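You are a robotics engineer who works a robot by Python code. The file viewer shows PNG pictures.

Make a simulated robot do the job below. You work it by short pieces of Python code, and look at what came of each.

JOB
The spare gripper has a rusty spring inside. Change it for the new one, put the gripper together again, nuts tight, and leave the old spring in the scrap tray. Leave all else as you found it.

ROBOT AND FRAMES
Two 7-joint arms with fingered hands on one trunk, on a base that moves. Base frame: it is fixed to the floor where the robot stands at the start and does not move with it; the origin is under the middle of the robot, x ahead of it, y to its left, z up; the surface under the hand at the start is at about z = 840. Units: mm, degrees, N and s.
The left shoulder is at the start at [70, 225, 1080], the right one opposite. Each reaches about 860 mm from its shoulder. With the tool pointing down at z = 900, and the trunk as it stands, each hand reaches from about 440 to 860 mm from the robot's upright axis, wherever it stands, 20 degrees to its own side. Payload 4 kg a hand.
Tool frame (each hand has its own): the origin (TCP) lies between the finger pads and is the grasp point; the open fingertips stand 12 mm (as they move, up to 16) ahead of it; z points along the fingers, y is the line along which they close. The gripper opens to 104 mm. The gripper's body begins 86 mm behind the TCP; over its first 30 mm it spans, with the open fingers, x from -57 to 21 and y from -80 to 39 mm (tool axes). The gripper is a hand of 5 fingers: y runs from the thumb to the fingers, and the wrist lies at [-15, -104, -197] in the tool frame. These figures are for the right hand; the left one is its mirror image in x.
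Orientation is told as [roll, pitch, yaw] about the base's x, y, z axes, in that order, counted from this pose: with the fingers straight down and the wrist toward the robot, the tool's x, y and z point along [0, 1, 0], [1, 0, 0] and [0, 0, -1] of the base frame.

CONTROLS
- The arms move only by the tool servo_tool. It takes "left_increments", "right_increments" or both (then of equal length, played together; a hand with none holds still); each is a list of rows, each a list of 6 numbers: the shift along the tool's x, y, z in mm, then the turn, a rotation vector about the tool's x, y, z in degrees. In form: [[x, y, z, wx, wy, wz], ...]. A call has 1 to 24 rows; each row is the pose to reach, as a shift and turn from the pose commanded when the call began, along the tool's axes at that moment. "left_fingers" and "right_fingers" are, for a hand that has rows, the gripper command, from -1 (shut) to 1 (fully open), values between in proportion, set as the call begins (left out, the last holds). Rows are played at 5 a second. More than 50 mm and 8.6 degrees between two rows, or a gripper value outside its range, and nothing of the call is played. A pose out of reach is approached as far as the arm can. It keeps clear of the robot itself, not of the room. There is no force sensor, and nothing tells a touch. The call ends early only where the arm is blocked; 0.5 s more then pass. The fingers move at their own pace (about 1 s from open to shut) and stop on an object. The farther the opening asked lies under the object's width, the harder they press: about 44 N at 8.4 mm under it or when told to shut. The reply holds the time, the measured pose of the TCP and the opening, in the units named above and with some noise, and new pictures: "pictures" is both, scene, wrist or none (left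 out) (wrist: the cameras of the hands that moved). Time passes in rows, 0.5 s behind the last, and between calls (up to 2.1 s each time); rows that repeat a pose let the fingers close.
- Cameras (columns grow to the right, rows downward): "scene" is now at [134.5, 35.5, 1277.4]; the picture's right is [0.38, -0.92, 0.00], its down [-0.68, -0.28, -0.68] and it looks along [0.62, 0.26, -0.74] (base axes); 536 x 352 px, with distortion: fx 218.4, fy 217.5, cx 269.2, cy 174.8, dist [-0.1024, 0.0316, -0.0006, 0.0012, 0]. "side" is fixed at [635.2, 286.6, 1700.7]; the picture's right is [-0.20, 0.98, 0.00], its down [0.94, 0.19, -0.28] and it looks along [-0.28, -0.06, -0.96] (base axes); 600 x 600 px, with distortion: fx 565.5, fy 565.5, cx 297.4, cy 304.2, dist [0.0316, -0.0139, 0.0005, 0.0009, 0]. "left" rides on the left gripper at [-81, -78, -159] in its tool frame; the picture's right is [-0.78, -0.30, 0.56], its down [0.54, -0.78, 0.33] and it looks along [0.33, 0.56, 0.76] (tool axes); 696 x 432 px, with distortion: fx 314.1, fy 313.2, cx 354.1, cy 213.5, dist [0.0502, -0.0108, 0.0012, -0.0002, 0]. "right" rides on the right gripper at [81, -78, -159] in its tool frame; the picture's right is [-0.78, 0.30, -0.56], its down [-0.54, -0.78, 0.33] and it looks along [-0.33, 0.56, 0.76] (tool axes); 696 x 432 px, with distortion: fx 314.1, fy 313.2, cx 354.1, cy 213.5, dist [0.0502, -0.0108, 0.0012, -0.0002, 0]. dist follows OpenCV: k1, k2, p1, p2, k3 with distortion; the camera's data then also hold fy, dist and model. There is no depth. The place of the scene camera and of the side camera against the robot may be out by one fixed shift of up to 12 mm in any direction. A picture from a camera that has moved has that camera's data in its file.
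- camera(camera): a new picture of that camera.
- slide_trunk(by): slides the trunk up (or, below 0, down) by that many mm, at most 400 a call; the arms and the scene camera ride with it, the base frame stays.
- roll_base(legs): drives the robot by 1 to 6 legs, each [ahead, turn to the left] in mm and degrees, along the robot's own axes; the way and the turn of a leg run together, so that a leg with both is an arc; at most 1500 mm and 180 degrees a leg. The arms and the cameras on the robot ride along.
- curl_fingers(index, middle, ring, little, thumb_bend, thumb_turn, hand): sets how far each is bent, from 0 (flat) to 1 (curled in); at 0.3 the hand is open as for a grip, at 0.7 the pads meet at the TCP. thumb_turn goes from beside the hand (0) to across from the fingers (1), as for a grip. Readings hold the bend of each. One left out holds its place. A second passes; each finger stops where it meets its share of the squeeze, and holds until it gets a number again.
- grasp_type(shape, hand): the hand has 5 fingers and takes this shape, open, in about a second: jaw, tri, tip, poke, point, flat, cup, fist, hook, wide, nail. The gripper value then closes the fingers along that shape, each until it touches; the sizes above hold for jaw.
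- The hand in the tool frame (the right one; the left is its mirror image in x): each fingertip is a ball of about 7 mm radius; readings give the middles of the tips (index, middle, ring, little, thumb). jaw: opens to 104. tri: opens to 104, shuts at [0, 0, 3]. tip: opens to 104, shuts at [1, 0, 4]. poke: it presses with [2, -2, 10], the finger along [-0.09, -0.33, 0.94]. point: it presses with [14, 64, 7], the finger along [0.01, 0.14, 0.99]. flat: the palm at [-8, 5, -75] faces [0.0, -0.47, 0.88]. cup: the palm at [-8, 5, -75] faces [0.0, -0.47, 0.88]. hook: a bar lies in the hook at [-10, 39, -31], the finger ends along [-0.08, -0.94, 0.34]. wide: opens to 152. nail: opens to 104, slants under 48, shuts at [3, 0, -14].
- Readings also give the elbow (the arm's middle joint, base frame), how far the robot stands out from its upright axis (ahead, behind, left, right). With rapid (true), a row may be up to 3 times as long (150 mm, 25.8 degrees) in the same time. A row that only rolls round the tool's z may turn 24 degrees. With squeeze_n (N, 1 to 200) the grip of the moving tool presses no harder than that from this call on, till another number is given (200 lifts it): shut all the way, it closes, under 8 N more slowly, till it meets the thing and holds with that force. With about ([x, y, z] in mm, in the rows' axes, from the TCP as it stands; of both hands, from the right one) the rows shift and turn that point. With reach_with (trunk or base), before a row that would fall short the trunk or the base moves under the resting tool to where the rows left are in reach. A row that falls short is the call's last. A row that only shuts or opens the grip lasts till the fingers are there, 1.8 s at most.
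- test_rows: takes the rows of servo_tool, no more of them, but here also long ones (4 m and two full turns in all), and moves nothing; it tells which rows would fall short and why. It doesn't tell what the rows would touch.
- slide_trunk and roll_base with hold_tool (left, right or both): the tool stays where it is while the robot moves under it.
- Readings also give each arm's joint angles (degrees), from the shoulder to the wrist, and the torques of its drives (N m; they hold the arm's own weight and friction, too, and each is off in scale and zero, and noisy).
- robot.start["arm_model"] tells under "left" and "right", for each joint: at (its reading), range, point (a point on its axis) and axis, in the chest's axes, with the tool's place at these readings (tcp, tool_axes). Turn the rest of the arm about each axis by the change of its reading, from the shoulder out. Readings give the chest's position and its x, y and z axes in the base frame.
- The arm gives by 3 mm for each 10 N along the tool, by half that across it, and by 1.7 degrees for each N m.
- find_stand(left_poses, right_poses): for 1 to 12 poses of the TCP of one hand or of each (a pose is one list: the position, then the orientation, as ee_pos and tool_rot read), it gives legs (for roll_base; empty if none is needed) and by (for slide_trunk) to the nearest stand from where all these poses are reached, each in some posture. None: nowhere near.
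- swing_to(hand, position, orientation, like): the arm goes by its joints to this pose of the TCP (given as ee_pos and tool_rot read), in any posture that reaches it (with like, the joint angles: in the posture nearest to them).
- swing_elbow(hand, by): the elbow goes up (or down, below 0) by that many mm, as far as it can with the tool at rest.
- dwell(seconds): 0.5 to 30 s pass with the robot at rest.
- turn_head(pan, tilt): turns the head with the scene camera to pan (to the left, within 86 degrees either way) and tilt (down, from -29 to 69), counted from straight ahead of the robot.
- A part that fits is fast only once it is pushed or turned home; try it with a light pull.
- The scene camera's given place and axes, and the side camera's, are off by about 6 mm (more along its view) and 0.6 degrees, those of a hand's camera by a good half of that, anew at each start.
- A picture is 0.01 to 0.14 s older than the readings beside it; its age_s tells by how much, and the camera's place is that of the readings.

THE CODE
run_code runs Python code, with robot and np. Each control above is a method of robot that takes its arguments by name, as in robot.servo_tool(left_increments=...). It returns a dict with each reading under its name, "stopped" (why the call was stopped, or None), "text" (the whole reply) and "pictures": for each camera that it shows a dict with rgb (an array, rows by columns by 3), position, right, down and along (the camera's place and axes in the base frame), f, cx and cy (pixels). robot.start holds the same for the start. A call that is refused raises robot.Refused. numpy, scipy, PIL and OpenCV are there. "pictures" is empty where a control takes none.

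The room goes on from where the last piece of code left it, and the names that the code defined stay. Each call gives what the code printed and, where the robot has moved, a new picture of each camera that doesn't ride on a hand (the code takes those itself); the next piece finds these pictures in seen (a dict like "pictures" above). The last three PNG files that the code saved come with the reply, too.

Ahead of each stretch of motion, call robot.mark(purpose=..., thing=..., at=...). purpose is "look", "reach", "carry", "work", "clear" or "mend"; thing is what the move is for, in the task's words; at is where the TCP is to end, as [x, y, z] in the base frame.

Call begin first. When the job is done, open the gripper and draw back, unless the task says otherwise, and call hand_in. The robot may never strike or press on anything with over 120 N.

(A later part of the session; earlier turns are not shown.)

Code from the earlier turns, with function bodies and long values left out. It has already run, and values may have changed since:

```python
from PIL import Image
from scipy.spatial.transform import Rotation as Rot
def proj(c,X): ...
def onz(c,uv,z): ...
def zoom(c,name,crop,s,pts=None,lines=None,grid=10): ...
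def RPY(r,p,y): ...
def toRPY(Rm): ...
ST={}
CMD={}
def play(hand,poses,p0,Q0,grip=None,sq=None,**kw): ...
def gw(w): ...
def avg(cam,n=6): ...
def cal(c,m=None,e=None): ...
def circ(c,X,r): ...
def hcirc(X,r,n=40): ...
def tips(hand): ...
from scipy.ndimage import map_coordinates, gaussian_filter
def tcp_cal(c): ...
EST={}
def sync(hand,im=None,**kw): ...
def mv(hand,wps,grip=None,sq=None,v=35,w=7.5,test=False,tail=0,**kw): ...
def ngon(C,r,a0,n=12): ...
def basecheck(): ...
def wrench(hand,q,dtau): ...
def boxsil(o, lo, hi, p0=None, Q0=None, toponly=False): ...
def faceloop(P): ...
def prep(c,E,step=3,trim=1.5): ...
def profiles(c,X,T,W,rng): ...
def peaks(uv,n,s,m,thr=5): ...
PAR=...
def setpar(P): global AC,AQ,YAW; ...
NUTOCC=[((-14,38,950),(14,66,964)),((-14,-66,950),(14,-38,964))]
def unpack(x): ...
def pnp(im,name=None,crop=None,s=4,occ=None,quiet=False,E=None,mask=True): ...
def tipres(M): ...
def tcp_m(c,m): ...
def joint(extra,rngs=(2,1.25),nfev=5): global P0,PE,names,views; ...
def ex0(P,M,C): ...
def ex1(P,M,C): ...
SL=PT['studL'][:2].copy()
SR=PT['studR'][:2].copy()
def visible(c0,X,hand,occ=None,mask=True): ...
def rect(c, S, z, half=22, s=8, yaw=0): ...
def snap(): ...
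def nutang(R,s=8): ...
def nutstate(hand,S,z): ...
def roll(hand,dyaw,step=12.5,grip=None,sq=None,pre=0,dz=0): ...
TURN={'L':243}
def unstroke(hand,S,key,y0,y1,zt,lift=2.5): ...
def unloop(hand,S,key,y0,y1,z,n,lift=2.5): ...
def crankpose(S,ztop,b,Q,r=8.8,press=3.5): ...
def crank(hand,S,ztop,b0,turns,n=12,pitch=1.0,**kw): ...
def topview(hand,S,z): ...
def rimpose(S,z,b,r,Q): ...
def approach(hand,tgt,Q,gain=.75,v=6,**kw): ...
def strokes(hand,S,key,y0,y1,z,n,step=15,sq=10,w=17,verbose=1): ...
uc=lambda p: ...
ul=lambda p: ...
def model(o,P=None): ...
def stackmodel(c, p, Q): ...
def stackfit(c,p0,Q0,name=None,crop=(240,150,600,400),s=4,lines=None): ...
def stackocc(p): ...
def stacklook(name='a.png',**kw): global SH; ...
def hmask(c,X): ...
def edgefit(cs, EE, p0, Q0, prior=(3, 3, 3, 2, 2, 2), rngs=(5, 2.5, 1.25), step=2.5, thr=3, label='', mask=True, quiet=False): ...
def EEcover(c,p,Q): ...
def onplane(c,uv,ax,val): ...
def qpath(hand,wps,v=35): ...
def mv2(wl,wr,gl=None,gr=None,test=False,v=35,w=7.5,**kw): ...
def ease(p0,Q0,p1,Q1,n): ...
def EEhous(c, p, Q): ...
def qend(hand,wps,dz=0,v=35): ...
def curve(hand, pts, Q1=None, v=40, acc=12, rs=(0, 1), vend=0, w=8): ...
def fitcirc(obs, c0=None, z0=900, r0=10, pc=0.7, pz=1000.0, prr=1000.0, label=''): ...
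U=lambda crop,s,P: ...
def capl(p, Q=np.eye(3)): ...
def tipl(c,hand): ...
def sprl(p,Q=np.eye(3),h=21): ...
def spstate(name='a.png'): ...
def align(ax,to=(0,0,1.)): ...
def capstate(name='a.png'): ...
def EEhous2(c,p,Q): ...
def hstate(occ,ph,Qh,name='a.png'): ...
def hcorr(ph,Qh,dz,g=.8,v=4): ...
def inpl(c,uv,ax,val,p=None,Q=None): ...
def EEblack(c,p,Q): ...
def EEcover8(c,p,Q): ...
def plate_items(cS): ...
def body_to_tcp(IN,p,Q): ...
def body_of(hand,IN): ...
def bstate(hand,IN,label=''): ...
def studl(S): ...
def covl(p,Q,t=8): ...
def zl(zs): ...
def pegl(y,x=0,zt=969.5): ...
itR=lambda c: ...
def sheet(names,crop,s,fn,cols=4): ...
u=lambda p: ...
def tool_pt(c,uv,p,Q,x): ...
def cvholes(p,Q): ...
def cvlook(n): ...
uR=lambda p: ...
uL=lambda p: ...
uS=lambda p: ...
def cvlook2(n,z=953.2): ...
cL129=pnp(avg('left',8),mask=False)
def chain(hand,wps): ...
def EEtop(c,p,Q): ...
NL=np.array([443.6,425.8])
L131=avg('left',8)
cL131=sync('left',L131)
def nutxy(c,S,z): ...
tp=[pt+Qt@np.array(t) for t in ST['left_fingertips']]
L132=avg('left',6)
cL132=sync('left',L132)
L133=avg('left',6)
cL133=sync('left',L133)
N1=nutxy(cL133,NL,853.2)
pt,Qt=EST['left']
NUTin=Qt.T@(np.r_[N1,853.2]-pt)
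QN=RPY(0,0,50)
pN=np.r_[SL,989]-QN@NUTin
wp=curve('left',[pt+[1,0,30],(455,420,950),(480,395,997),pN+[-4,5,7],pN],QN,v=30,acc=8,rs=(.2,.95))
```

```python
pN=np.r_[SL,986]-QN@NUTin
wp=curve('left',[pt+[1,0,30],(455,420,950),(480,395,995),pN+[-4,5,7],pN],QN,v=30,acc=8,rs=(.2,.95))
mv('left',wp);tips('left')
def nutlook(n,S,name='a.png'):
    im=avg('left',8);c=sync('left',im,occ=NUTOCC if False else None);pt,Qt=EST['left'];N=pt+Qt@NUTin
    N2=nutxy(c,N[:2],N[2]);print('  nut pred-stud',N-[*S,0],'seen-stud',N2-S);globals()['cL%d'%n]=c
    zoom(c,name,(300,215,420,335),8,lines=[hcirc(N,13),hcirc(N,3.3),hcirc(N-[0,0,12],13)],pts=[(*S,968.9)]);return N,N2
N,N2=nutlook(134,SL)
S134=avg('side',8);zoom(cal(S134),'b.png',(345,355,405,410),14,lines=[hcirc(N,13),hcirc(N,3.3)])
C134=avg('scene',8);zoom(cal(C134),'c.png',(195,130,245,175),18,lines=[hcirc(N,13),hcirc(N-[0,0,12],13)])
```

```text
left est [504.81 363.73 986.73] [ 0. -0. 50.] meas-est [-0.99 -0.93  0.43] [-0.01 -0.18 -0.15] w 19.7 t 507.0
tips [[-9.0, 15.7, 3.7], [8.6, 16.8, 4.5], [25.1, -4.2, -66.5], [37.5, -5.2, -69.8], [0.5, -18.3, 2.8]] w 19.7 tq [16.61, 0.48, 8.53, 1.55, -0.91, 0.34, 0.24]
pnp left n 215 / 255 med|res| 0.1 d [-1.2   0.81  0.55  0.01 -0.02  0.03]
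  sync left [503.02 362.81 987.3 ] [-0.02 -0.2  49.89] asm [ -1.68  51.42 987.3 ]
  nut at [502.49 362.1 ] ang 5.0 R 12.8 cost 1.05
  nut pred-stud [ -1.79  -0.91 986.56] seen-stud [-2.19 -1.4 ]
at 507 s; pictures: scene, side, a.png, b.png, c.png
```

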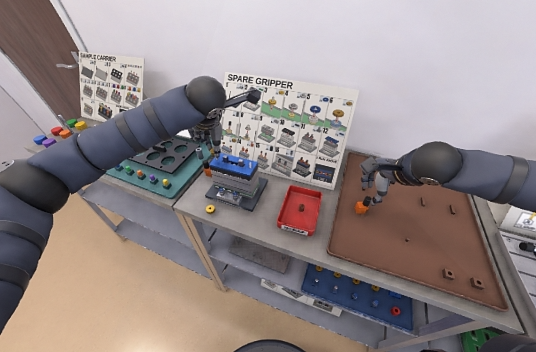

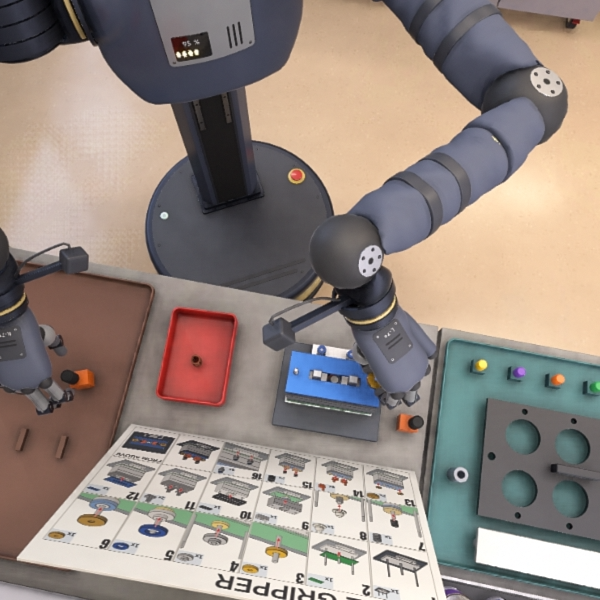

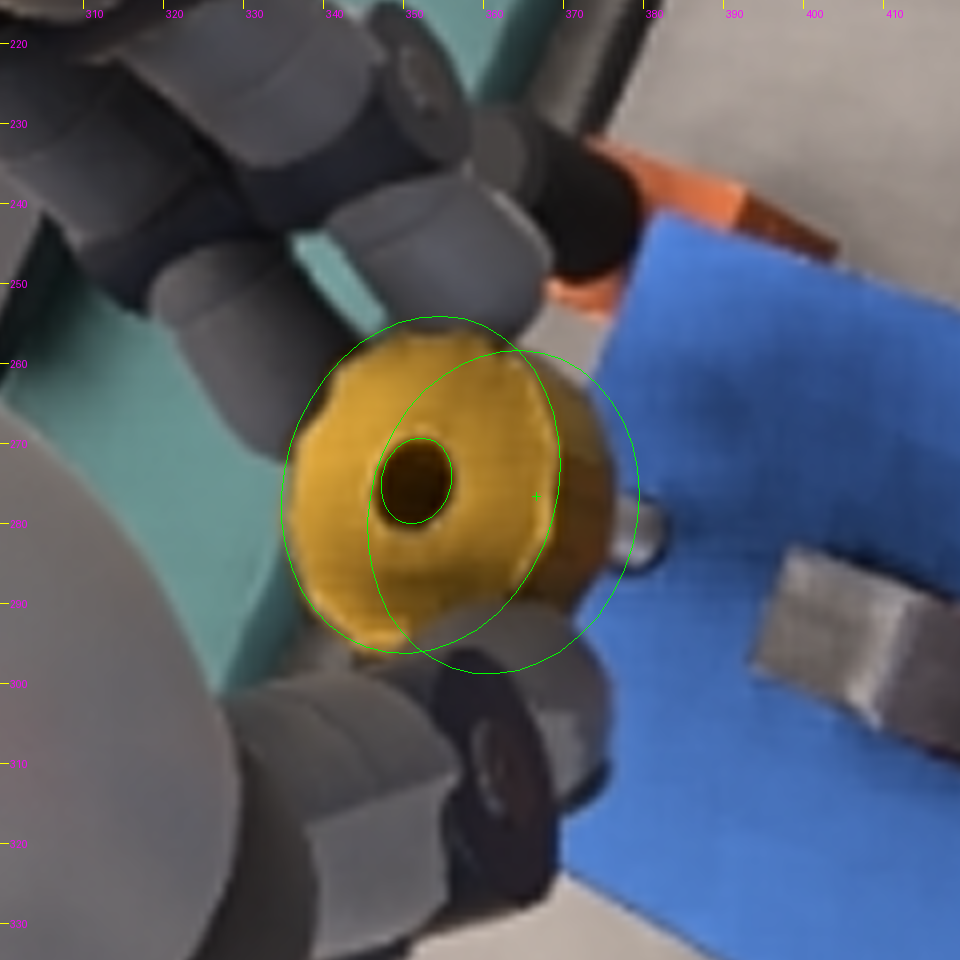

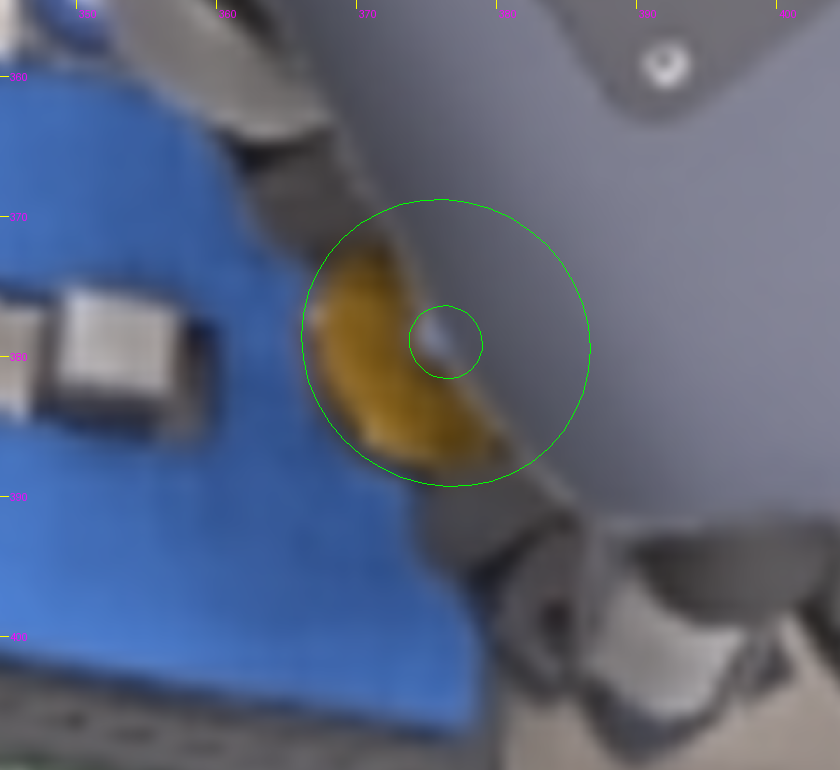

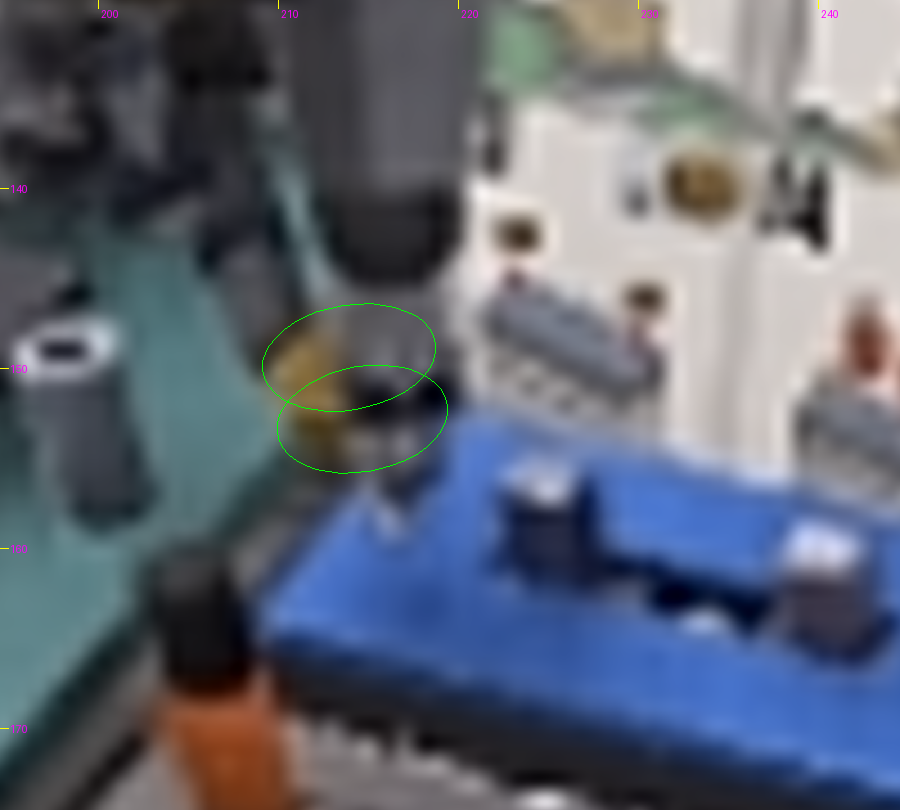

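```python
pt,Qt=EST['left'];e=(N[:2]+N2)/2-SL
mv('left',[(pt+[*(-.85*e),-3.5],Qt,3)])
N,N2=nutlook(135,SL)
```

```text
left est [504.71 363.8  983.8 ] [-0.02 -0.2  49.89] meas-est [ 2.09  0.23 -0.27] [-0.16  0.05 -0.08] w 19.7 t 508.0
pnp left n 225 / 245 med|res| 0.09 d [-1.41  1.44 -0.35 -0.06  0.    0.02]
  sync left [505.06 364.6  983.79] [-0.21 -0.1  49.83] asm [  0.43  53.14 983.79]
  nut at [504.52 363.9 ] ang 5.0 R 12.78 cost 1.06
  nut pred-stud [  0.25   0.87 983.05] seen-stud [-0.15  0.4 ]
at 508 s; pictures: scene, side, a.png
```

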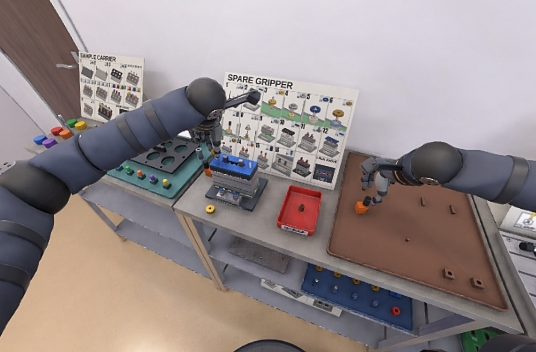

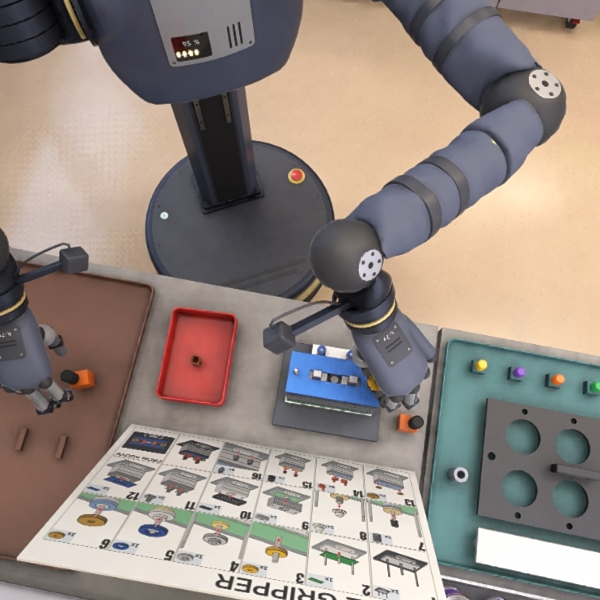

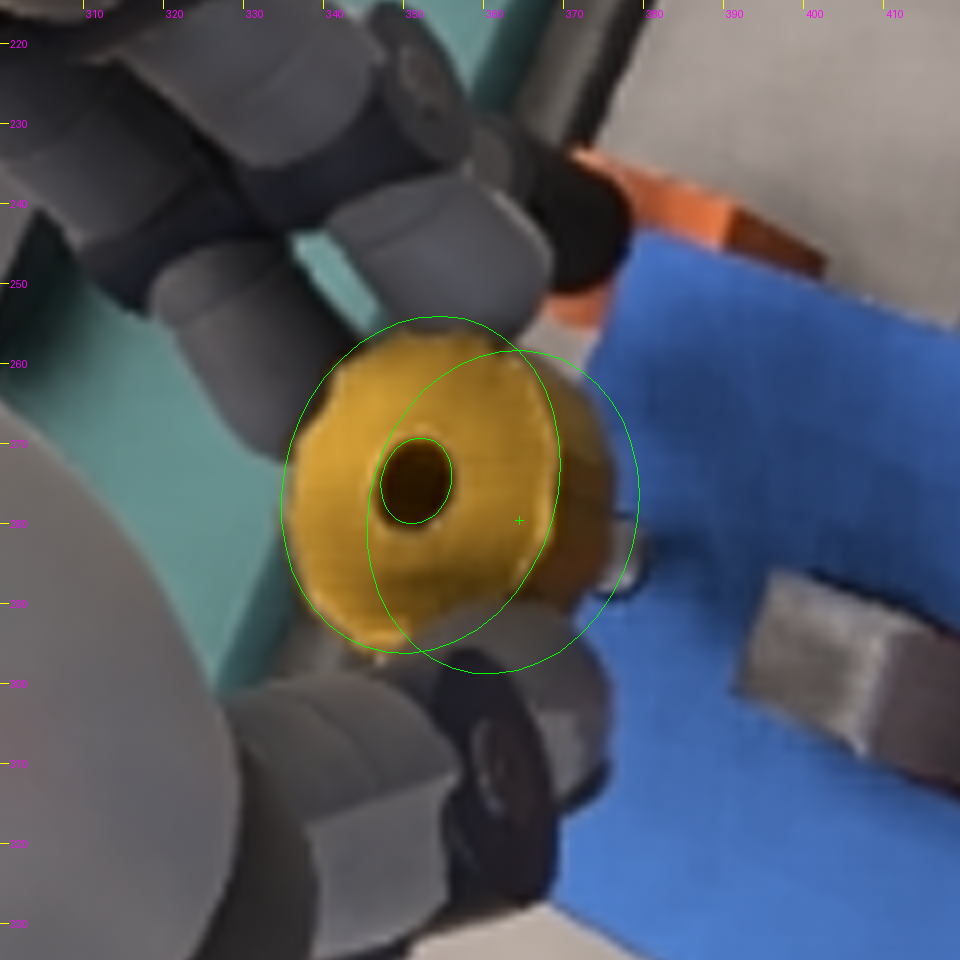

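```python
pt,Qt=EST['left']
mv('left',[(pt+[0,-.45,-5],Qt,2.5),(pt+[0,-.45,-14],Qt,3)]);tips('left')
N,N2=nutlook(136,SL)
ims=[];z,p=nutstate('left',SL,N[2])
```

```text
left est [505.06 364.15 969.79] [-0.21 -0.1  49.83] meas-est [ 2.18 -0.91  1.41] [ 0.07 -0.04  0.  ] w 19.8 t 509.5
tips [[-8.6, 15.7, 2.4], [9.0, 14.7, 4.1], [25.1, -4.2, -66.5], [37.5, -5.2, -69.8], [1.0, -18.5, 2.5]] w 19.8 tq [16.42, 0.6, 8.06, 1.79, -0.91, 0.61, 0.26]
pnp left n 214 / 231 med|res| 0.09 d [-2.58  1.38  0.33 -0.07 -0.02  0.02]
  sync left [505.3  364.06 971.19] [-0.2  -0.1  49.85] asm [  0.65  52.59 971.19]
  nut at [504.33 363.48] ang 5.0 R 12.79 cost 1.01
  nut pred-stud [  0.49   0.34 970.45] seen-stud [-0.34 -0.02]
   tcp-stud [  0.62   0.56 971.18] yaw 49.8 nut ang 7.0 top 970.48 R 12.77 off [-0.3  -0.04] cost 1.15 w 19.8
at 510 s; pictures: scene, side, a.png
```

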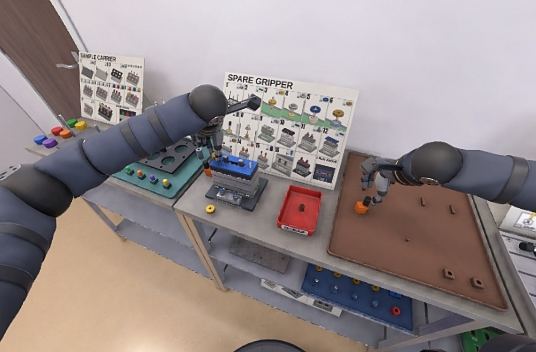

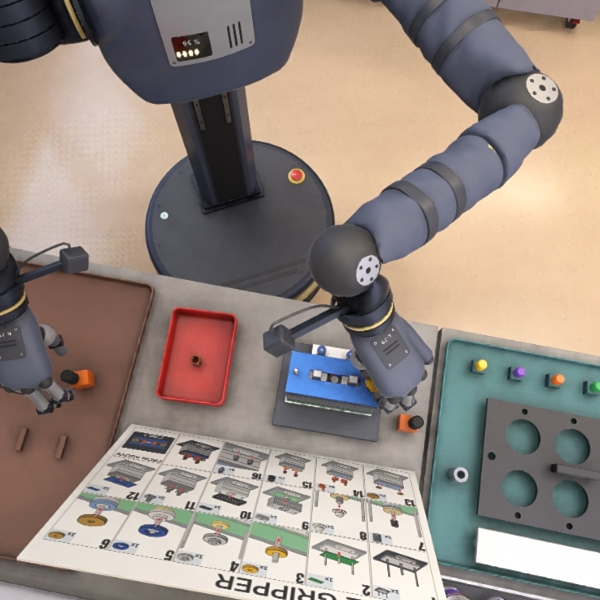

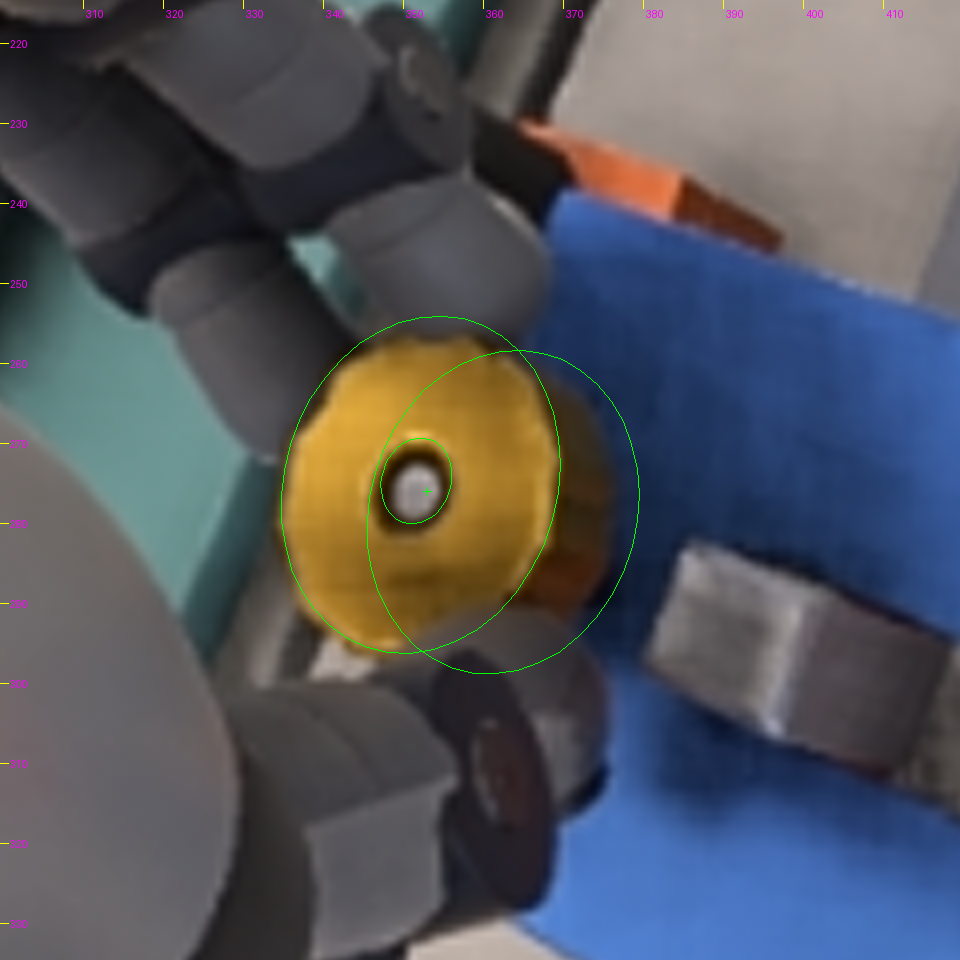

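```python
def rollto(hand,dyaw,step=18.5,grip=None,sq=None,pre=0,d=(0,0,0),post=0):
    p,Q=EST[hand];n=int(np.ceil(abs(dyaw)/step));d=np.array(d,float)
    p1=p+d
    # the small shift goes in the first row (with the grip change); the rest are pure rolls
    poses=[(p1,Q)]*pre+[(p1,Q@Rot.from_euler('z',-dyaw*i/n,degrees=True).as_matrix()) for i in range(1,n+1)];poses+=[poses[-1]]*post
    r=play(hand,poses,p,Q,grip,sq);EST[hand]=CMD[hand];return r
LOG=[]
def tighten(S,key,y0,y1,z,n,sq=10,w=17,zoff=.3,zmin=965.9):
    # starts at yaw y1, gripping
    d=np.zeros(3)
    for k in range(n):
        rollto('left',y0-y1,grip=gw(33),pre=1,d=d)
        rollto('left',y1-y0,step=15,grip=gw(w),sq=sq,pre=1);TURN[key]+=y0-y1-5
        z,p=nutstate('left',S,z-.19);LOG.append((key,TURN[key],z,*p))
        e=np.r_[p[:2]-S,p[2]-max(z+zoff,zmin)];d=-np.clip(e,-1,1)*[.3,.3,.6]-[0,0,.1]
        if ST['stopped'] or np.linalg.norm(e[:2])>2.5 or abs(e[2])>2.5: print('check!');break
    print('total',TURN[key],ST['time_s'],ST['left_joint angles']);return z
robot.mark(purpose='work',thing='left nut: screw it tight',at=[float(SL[0]),float(SL[1]),966.5])
TURN['L2']=0
rollto('left',-73,step=12.5);TURN['L2']+=70
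z,p=nutstate('left',SL,970.3)
z=tighten(SL,'L2',50,-23,z,3)
def nutsheet(k=6,fn='a.png'):
    W=Image.new('RGB',(352*min(k,4),352*((k+3)//4)))
    for i,R in enumerate(ims[-k:]): W.paste(Image.fromarray(R),((i%4)*352,(i//4)*352))
    W.save(fn)
nutsheet(5)
```

```text
tcp-stud [  1.24  -0.1  971.05] yaw -23.2 nut ang 26.5 top 969.95 R 12.85 off [-0.19  0.35] cost 1.23 w 19.3
   tcp-stud [  0.18  -0.24 970.35] yaw -23.2 nut ang 22.5 top 969.98 R 12.84 off [-0.15  0.26] cost 1.22 w 19.8
   tcp-stud [  0.53  -1.09 970.23] yaw -23.2 nut ang 17.5 top 969.81 R 12.83 off [-0.17  0.35] cost 1.11 w 19.5
   tcp-stud [  0.07  -1.56 969.21] yaw -23.1 nut ang 10.0 top 969.7 R 12.85 off [-0.1   0.19] cost 1.28 w 19.1
total 274 525.2 [81.8, 31.0, -72.9, 83.7, 82.9, -65.0, -2.4]
at 525 s; pictures: scene, side, a.png
```

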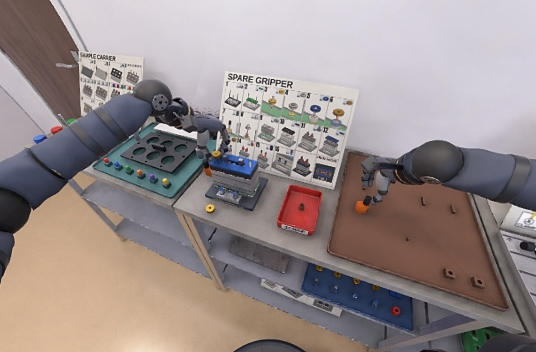

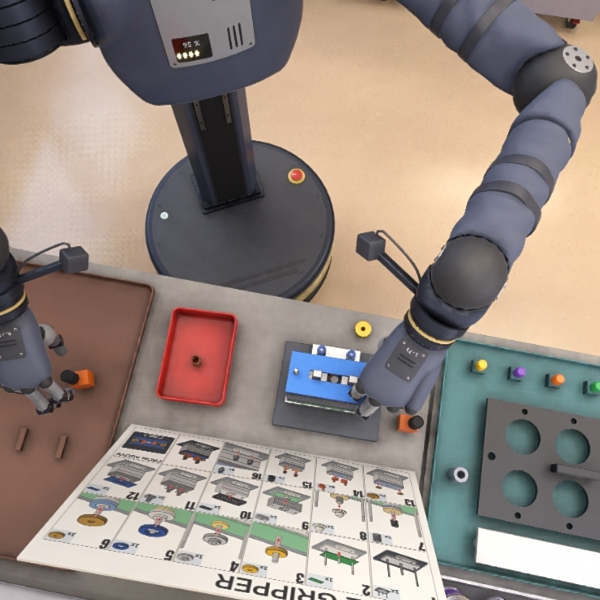

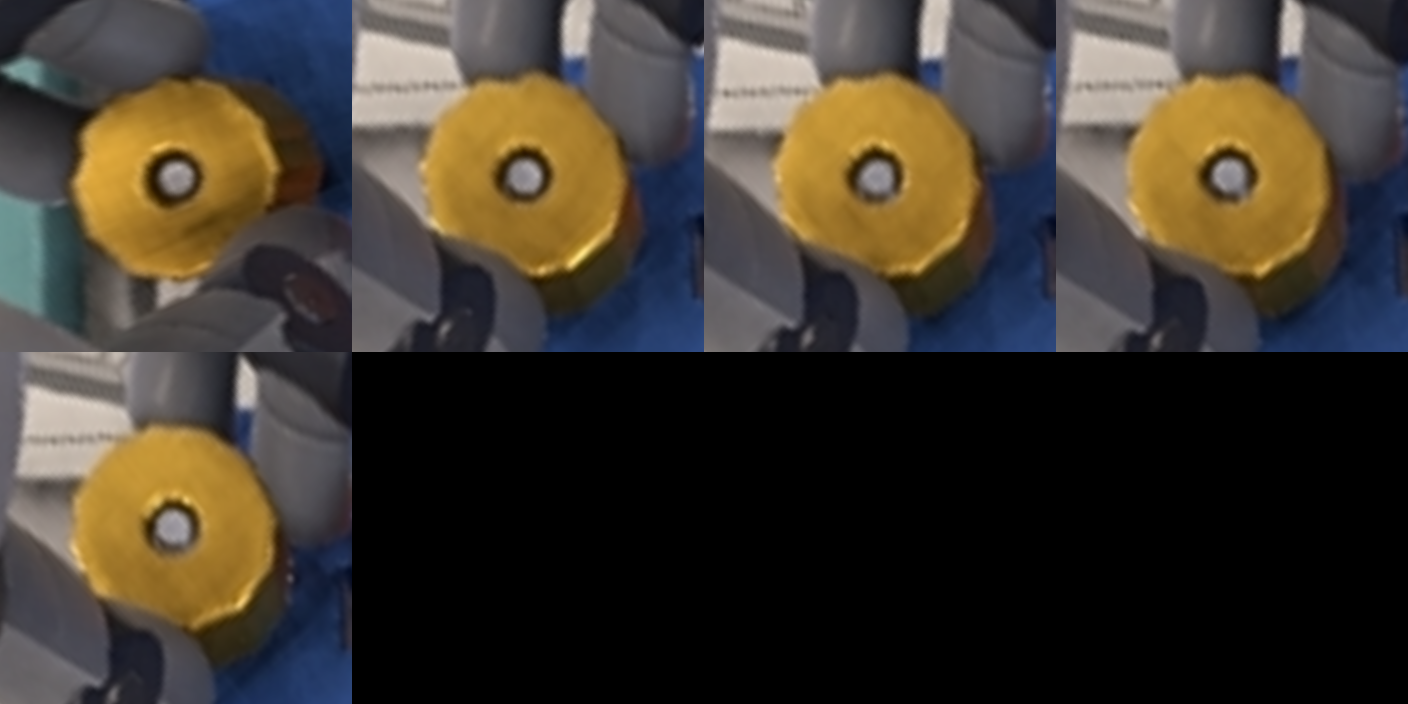

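```python
def tighten(S,key,y0,y1,z,n,sq=10,w=17,zoff=.3,zmin=965.9):
    # starts at yaw y1, gripping
    for k in range(n):
        p=np.array(LOG[-1][3:]) if LOG and LOG[-1][0]==key else np.r_[S,z+zoff]
        e=np.r_[p[:2]-S,p[2]-max(z+zoff-.19,zmin)];d=-np.clip(e,-1.5,1.5)*[.4,.4,.6]
        rollto('left',y0-y1,grip=gw(33),pre=1,d=d)
        rollto('left',y1-y0,step=15,grip=gw(w),sq=sq,pre=1);TURN[key]+=y0-y1-7
        z,p=nutstate('left',S,z-.19);LOG.append((key,TURN[key],z,*p))
        e=np.r_[p[:2]-S,p[2]-max(z+zoff,zmin)]
        if ST['stopped'] or np.linalg.norm(e[:2])>2.5 or abs(e[2])>2.5: print('check!');break
    print('total',TURN[key],ST['time_s'],ST['left_joint angles']);return z
z=tighten(SL,'L2',50,-23,z,6);nutsheet(6)
```

```text
tcp-stud [ -0.26  -0.31 970.91] yaw -23.1 nut ang 28.5 top 969.2 R 12.89 off [-0.15  0.28] cost 1.04 w 21.3
   tcp-stud [  0.81   0.24 969.07] yaw -23.1 nut ang 23.5 top 969.08 R 12.91 off [-0.1   0.24] cost 1.08 w 21.1
   tcp-stud [  0.89   0.29 970.12] yaw -23.3 nut ang 18.5 top 968.83 R 12.88 off [-0.05  0.2 ] cost 1.03 w 20.9
   tcp-stud [  1.02   0.74 968.57] yaw -23.2 nut ang 23.0 top 968.82 R 12.9 off [-0.08  0.18] cost 0.95 w 20.1
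   tcp-stud [  0.03  -0.14 968.85] yaw -23.2 nut ang 15.5 top 968.58 R 12.97 off [-0.14  0.31] cost 1.01 w 20.5
   tcp-stud [  0.26  -0.   968.69] yaw -23.2 nut ang 3.5 top 968.37 R 12.96 off [-0.08  0.21] cost 0.94 w 21.2
total 670 553.2 [84.5, 32.1, -78.2, 83.8, 86.3, -60.8, -2.7]
at 553 s; pictures: scene, side, a.png
```

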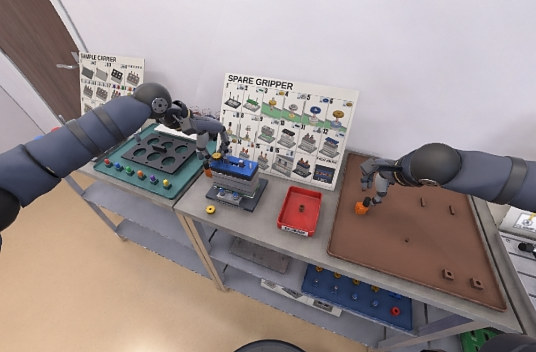

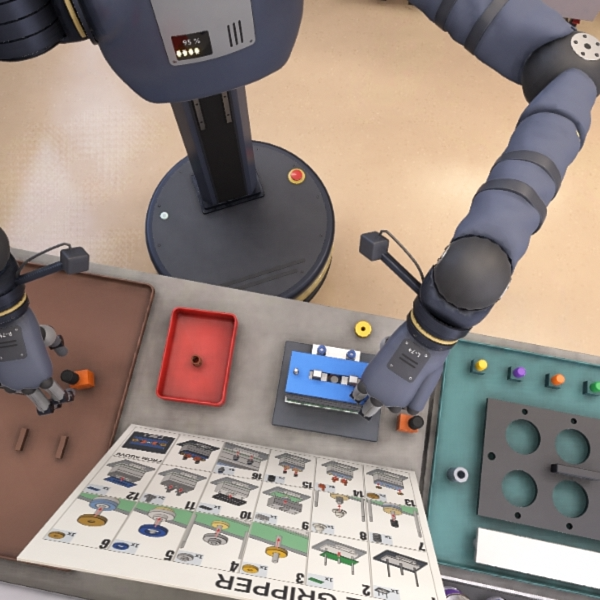

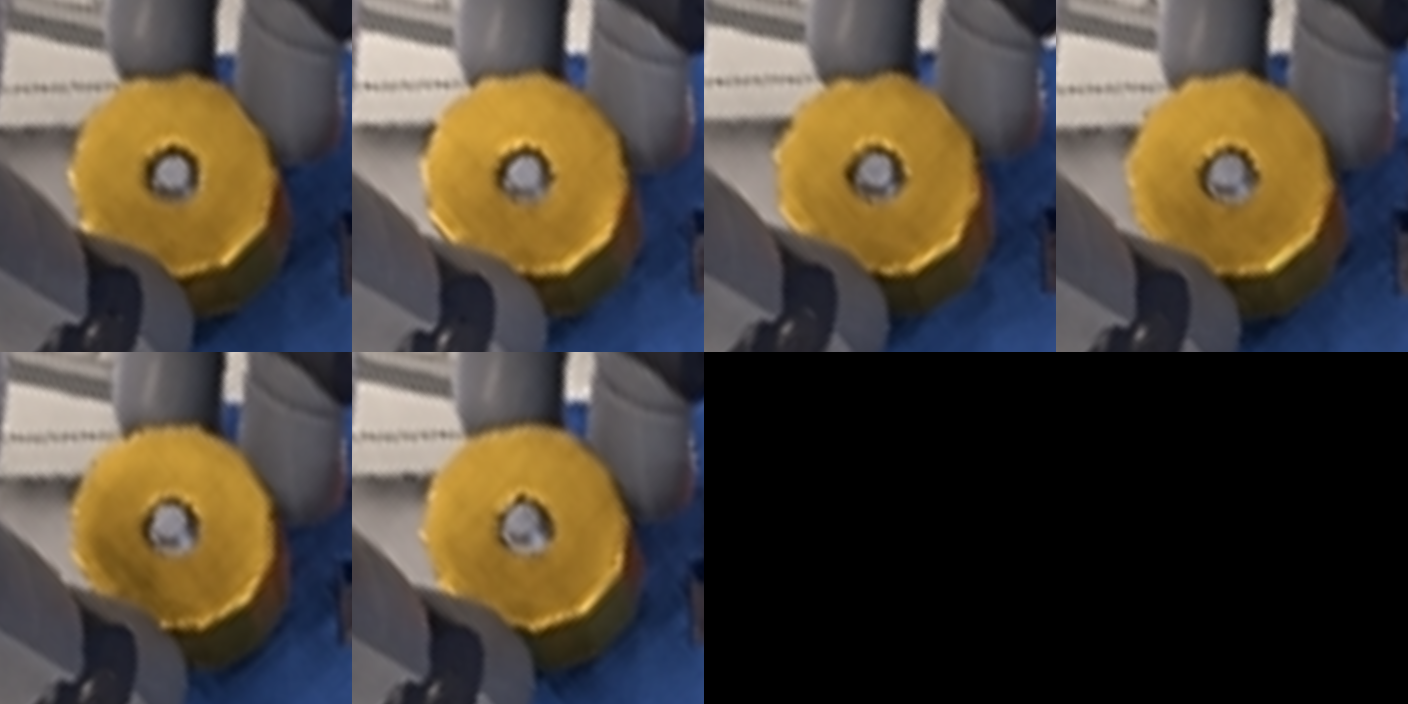

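```python
z=tighten(SL,'L2',50,-23,z,10);nutsheet(8);print(ST['chest position'],ST['right_ee_pos'])
```

```text
tcp-stud [  0.63   0.04 968.49] yaw -23.3 nut ang 25.5 top 968.32 R 12.87 off [-0.09  0.23] cost 1.13 w 19.9
   tcp-stud [ -0.33   0.05 968.74] yaw -23.2 nut ang 20.5 top 967.96 R 12.93 off [-0.17  0.37] cost 1.1 w 21.4
   tcp-stud [  0.41   0.15 968.37] yaw -23.1 nut ang 1.0 top 967.83 R 12.94 off [-0.1   0.24] cost 0.99 w 19.6
   tcp-stud [ -0.44  -0.33 967.12] yaw -23.4 nut ang 21.5 top 967.71 R 12.92 off [-0.11  0.24] cost 1.0 w 20.8
   tcp-stud [ -0.11  -0.24 967.29] yaw -23.1 nut ang 17.5 top 967.54 R 12.96 off [-0.09  0.19] cost 0.87 w 19.0
   tcp-stud [  0.8   -0.35 968.55] yaw -23.1 nut ang 0.5 top 967.19 R 12.9 off [-0.07  0.17] cost 1.12 w 19.1
   tcp-stud [  0.05   0.03 966.56] yaw -23.1 nut ang 23.0 top 967.03 R 12.97 off [-0.09  0.18] cost 0.98 w 19.9
   tcp-stud [ -0.4    0.05 968.05] yaw -23.2 nut ang 16.5 top 966.84 R 12.9 off [-0.13  0.3 ] cost 1.1 w 21.8
   tcp-stud [ -0.02  -0.4  966.81] yaw -23.0 nut ang 19.0 top 966.69 R 12.94 off [-0.12  0.28] cost 1.03 w 20.5
   tcp-stud [  0.19  -0.4  967.12] yaw -23.2 nut ang 18.5 top 966.55 R 12.92 off [-0.04  0.1 ] cost 1.08 w 19.8
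total 1330 601.1 [91.2, 32.7, -88.9, 84.1, 92.0, -54.6, -2.1]
[0.2, 0.3, 1147.2] [565.5, -57.7, 923.2]
at 601 s; pictures: scene, side, a.png
```

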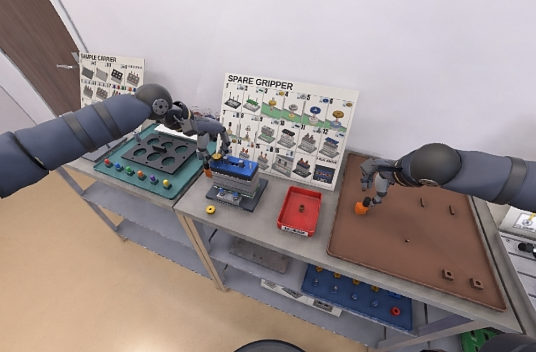

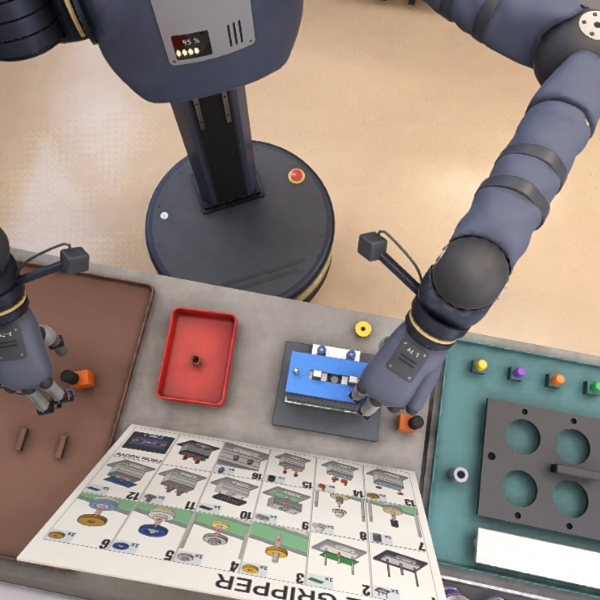

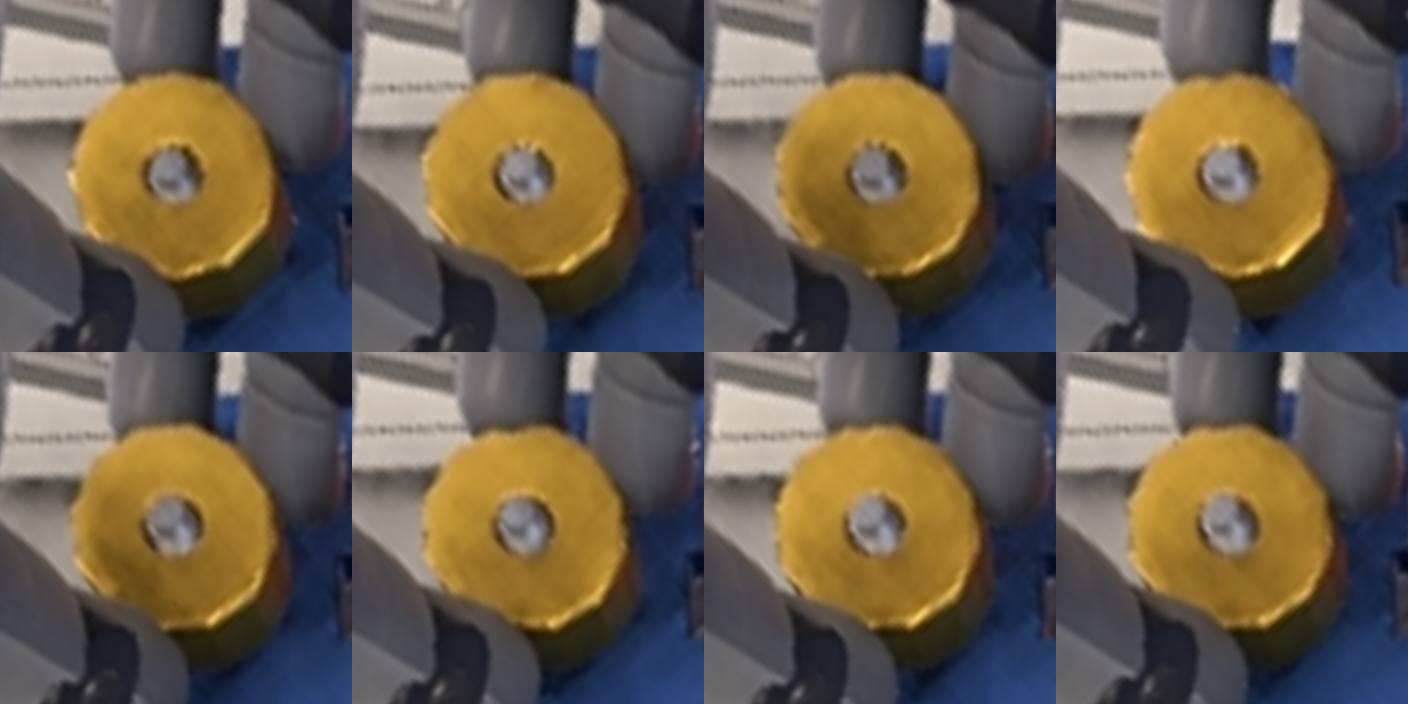

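```python
def final(S,key,y0,y1,z,n,sq=10,w=17,zmin=966.3):
    a0=nutang(ims[-1])[1]
    for k in range(n):
        z=tighten(S,key,y0,y1,z+.08,1,sq=sq,w=w,zmin=zmin);a=nutang(ims[-1])[1];da=(a0-a+15)%30-15;a0=a
        print('   turned mod 30:',da,ST['left_joint torques'],ST['left_fingertips'][0],ST['left_fingertips'][1],ST['left_fingertips'][4])
        if abs(da)<5: break
    return z
z=final(SL,'L2',29,-23,z,5);nutsheet(6)
```

```text
tcp-stud [ -0.18  -0.11 966.36] yaw -22.9 nut ang 29.0 top 966.34 R 13.0 off [-0.16  0.34] cost 0.9 w 18.7
total 1375 606.2 [91.9, 32.8, -89.8, 84.1, 92.7, -54.3, -1.9]
   turned mod 30: -10.5 [16.9, 1.24, 9.31, 0.45, 0.07, 0.58, 0.22] [-8.5, 16.2, 4.6] [8.8, 15.7, 3.6] [-0.1, -16.6, 2.4]
   tcp-stud [  0.23   0.96 967.75] yaw -23.1 nut ang 4.5 top 966.4 R 12.9 off [-0.1   0.25] cost 1.11 w 18.2
total 1420 610.4 [92.7, 32.9, -90.9, 84.2, 93.1, -53.3, -2.2]
   turned mod 30: -5.5 [15.62, -0.3, 9.0, 1.29, 0.57, 0.64, 0.17] [-9.0, 17.5, 3.1] [9.4, 15.8, 4.7] [-0.4, -18.2, 2.9]
   tcp-stud [  0.02  -0.49 966.58] yaw -22.9 nut ang 25.0 top 966.45 R 12.94 off [-0.1   0.19] cost 1.03 w 19.5
total 1465 615.3 [94.4, 32.7, -92.9, 84.3, 94.6, -52.5, -1.8]
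   turned mod 30: 9.5 [15.47, -0.33, 9.38, 0.87, 0.36, 0.9, 0.18] [-8.4, 16.4, 3.6] [9.1, 16.1, 4.4] [0.0, -18.6, 2.7]
   tcp-stud [  0.48  -0.45 966.5 ] yaw -22.9 nut ang 5.0 top 966.57 R 12.91 off [-0.1   0.24] cost 0.92 w 18.8
total 1510 619.8 [93.8, 32.8, -93.1, 84.3, 94.3, -51.8, -1.9]
   turned mod 30: -10.0 [15.61, -1.12, 9.41, 1.0, 0.47, 0.61, 0.14] [-7.9, 16.2, 4.8] [9.2, 16.2, 4.0] [0.1, -18.1, 3.2]
   tcp-stud [  0.64   0.72 966.85] yaw -23.0 nut ang 5.5 top 966.3 R 12.91 off [-0.08  0.21] cost 1.05 w 20.1
total 1555 624.3 [94.0, 32.7, -93.3, 83.9, 95.0, -51.9, -2.5]
   turned mod 30: -0.5 [15.86, -1.82, 10.28, 1.59, 0.65, 0.82, 0.16] [-8.9, 17.1, 4.2] [10.0, 14.7, 3.1] [-2.9, -16.9, 3.3]
at 624 s; pictures: scene, side, a.png
```

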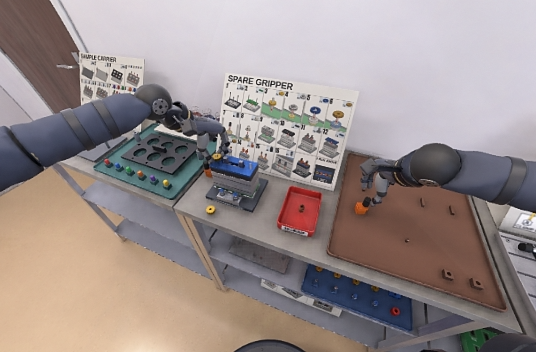

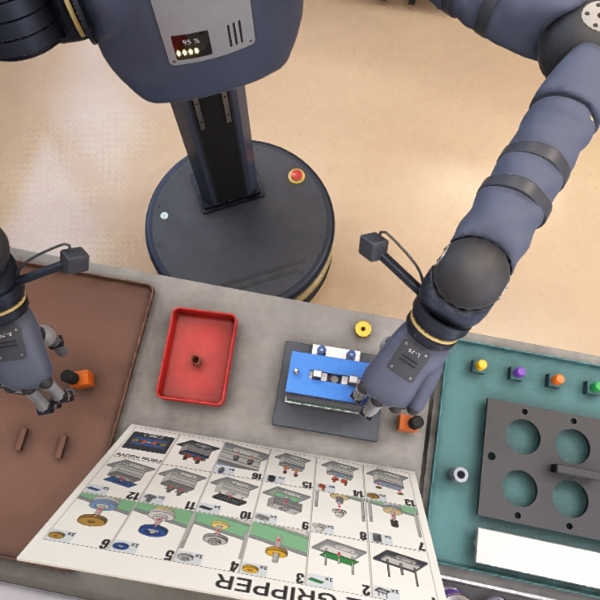

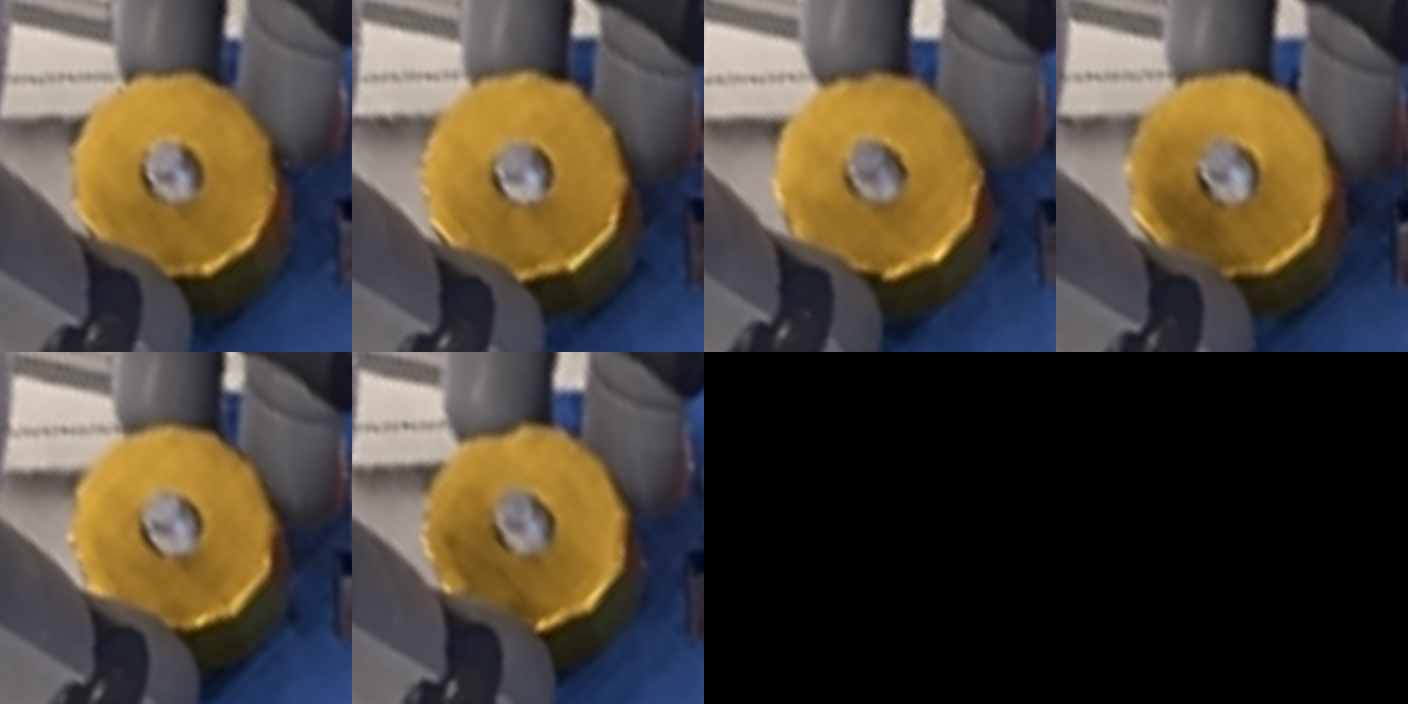

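```python
def nuth(c,S,z):
    for k in range(3):
        R=rect(c,S,z);cst,a,co=nutang(R);d=np.array(S)-c['position'][:2];off=co[1:3]@d/np.linalg.norm(d)
        z=z+off*(c['position'][2]-z)/np.linalg.norm(d)
    return z,a,co[0],R
def holeh(c,S,z):
    return None
cur=[]
for k in range(3):
    c=pnp(avg('left',10),quiet=True);z_,a_,r_,Rn=nuth(c,SL,966.3);print('now',round(z_,2),a_,round(r_,2))
c_now=c
P0_=dict(PAR);PAR.update(bt=953.2765,bb=952.351,box=-.065,boy=-.105,boa=-.005);setpar(PAR)
old=[]
for nm in['L11','L12','L13','L14','L15','L16','L17']:
    c=pnp(globals()[nm],quiet=True);z_,a_,r_,R_=nuth(c,SL,966.3);zr_,ar_,_,_=nuth(c,SR,966.3);print(nm,'yaw',toRPY(tcp_cal(c)[1])[2].round(),'top',round(z_,2),a_,round(r_,2),' right',round(zr_,2),ar_);old.append(R_)
PAR.update(P0_);setpar(PAR)
W=Image.new('RGB',(352*4,704))
for i,R in enumerate(old+[Rn]): W.paste(Image.fromarray(R),((i%4)*352,(i//4)*352))
W.save('a.png')
def tex(R):
    g=R.astype(np.float32).sum(2);g=gaussian_filter(g,2)-gaussian_filter(g,7);th=np.radians(np.arange(360));rr=np.arange(5.5,10.5,.25)
    return map_coordinates(g,[175.5-8*np.outer(np.cos(th),rr),175.5-8*np.outer(np.sin(th),rr)],order=1)
T=[np.clip(tex(R),-8,8) for R in ims[1:]];Tm=np.mean(T,0);T=[t-Tm for t in T]
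for i in range(len(T)-9,len(T)):
    cc=np.array([(np.roll(T[i-1],-s,0)*T[i]).mean() for s in range(-20,100)])/T[i].std()/T[i-1].std();j=np.argsort(-cc)[:3];print(i,j-20,cc[j].round(2))
```

```text
now 966.29 7.0 12.92
now 966.28 6.5 12.93
now 966.29 7.0 12.92
L11 yaw -23.0 top 966.36 3.0 13.04  right 966.31 3.0
L12 yaw -23.0 top 966.27 3.5 13.11  right 966.34 3.0
L13 yaw -23.0 top 966.45 9.0 12.9  right 966.36 3.0
L14 yaw 2.0 top 966.24 5.5 12.88  right 965.85 3.0
L15 yaw 2.0 top 966.46 7.0 13.07  right 965.73 3.0
L16 yaw -23.0 top 966.61 6.5 13.07  right 966.27 3.0
L17 yaw -23.0 top 966.43 5.5 13.06  right 966.25 3.5
16 [-20  88  87] [0.07 0.07 0.07]
17 [14 15 13] [0.11 0.11 0.11]
18 [19 20 98] [0.14 0.14 0.14]
19 [ 0  1 -1] [0.29 0.29 0.29]
20 [13 12 14] [0.15 0.14 0.14]
21 [3 4 2] [0.17 0.17 0.16]
22 [16 15 17] [0.21 0.2  0.2 ]
23 [-4 -5 -3] [0.13 0.13 0.13]
24 [3 4 2] [0.26 0.26 0.26]
at 624 s; pictures: a.png
```

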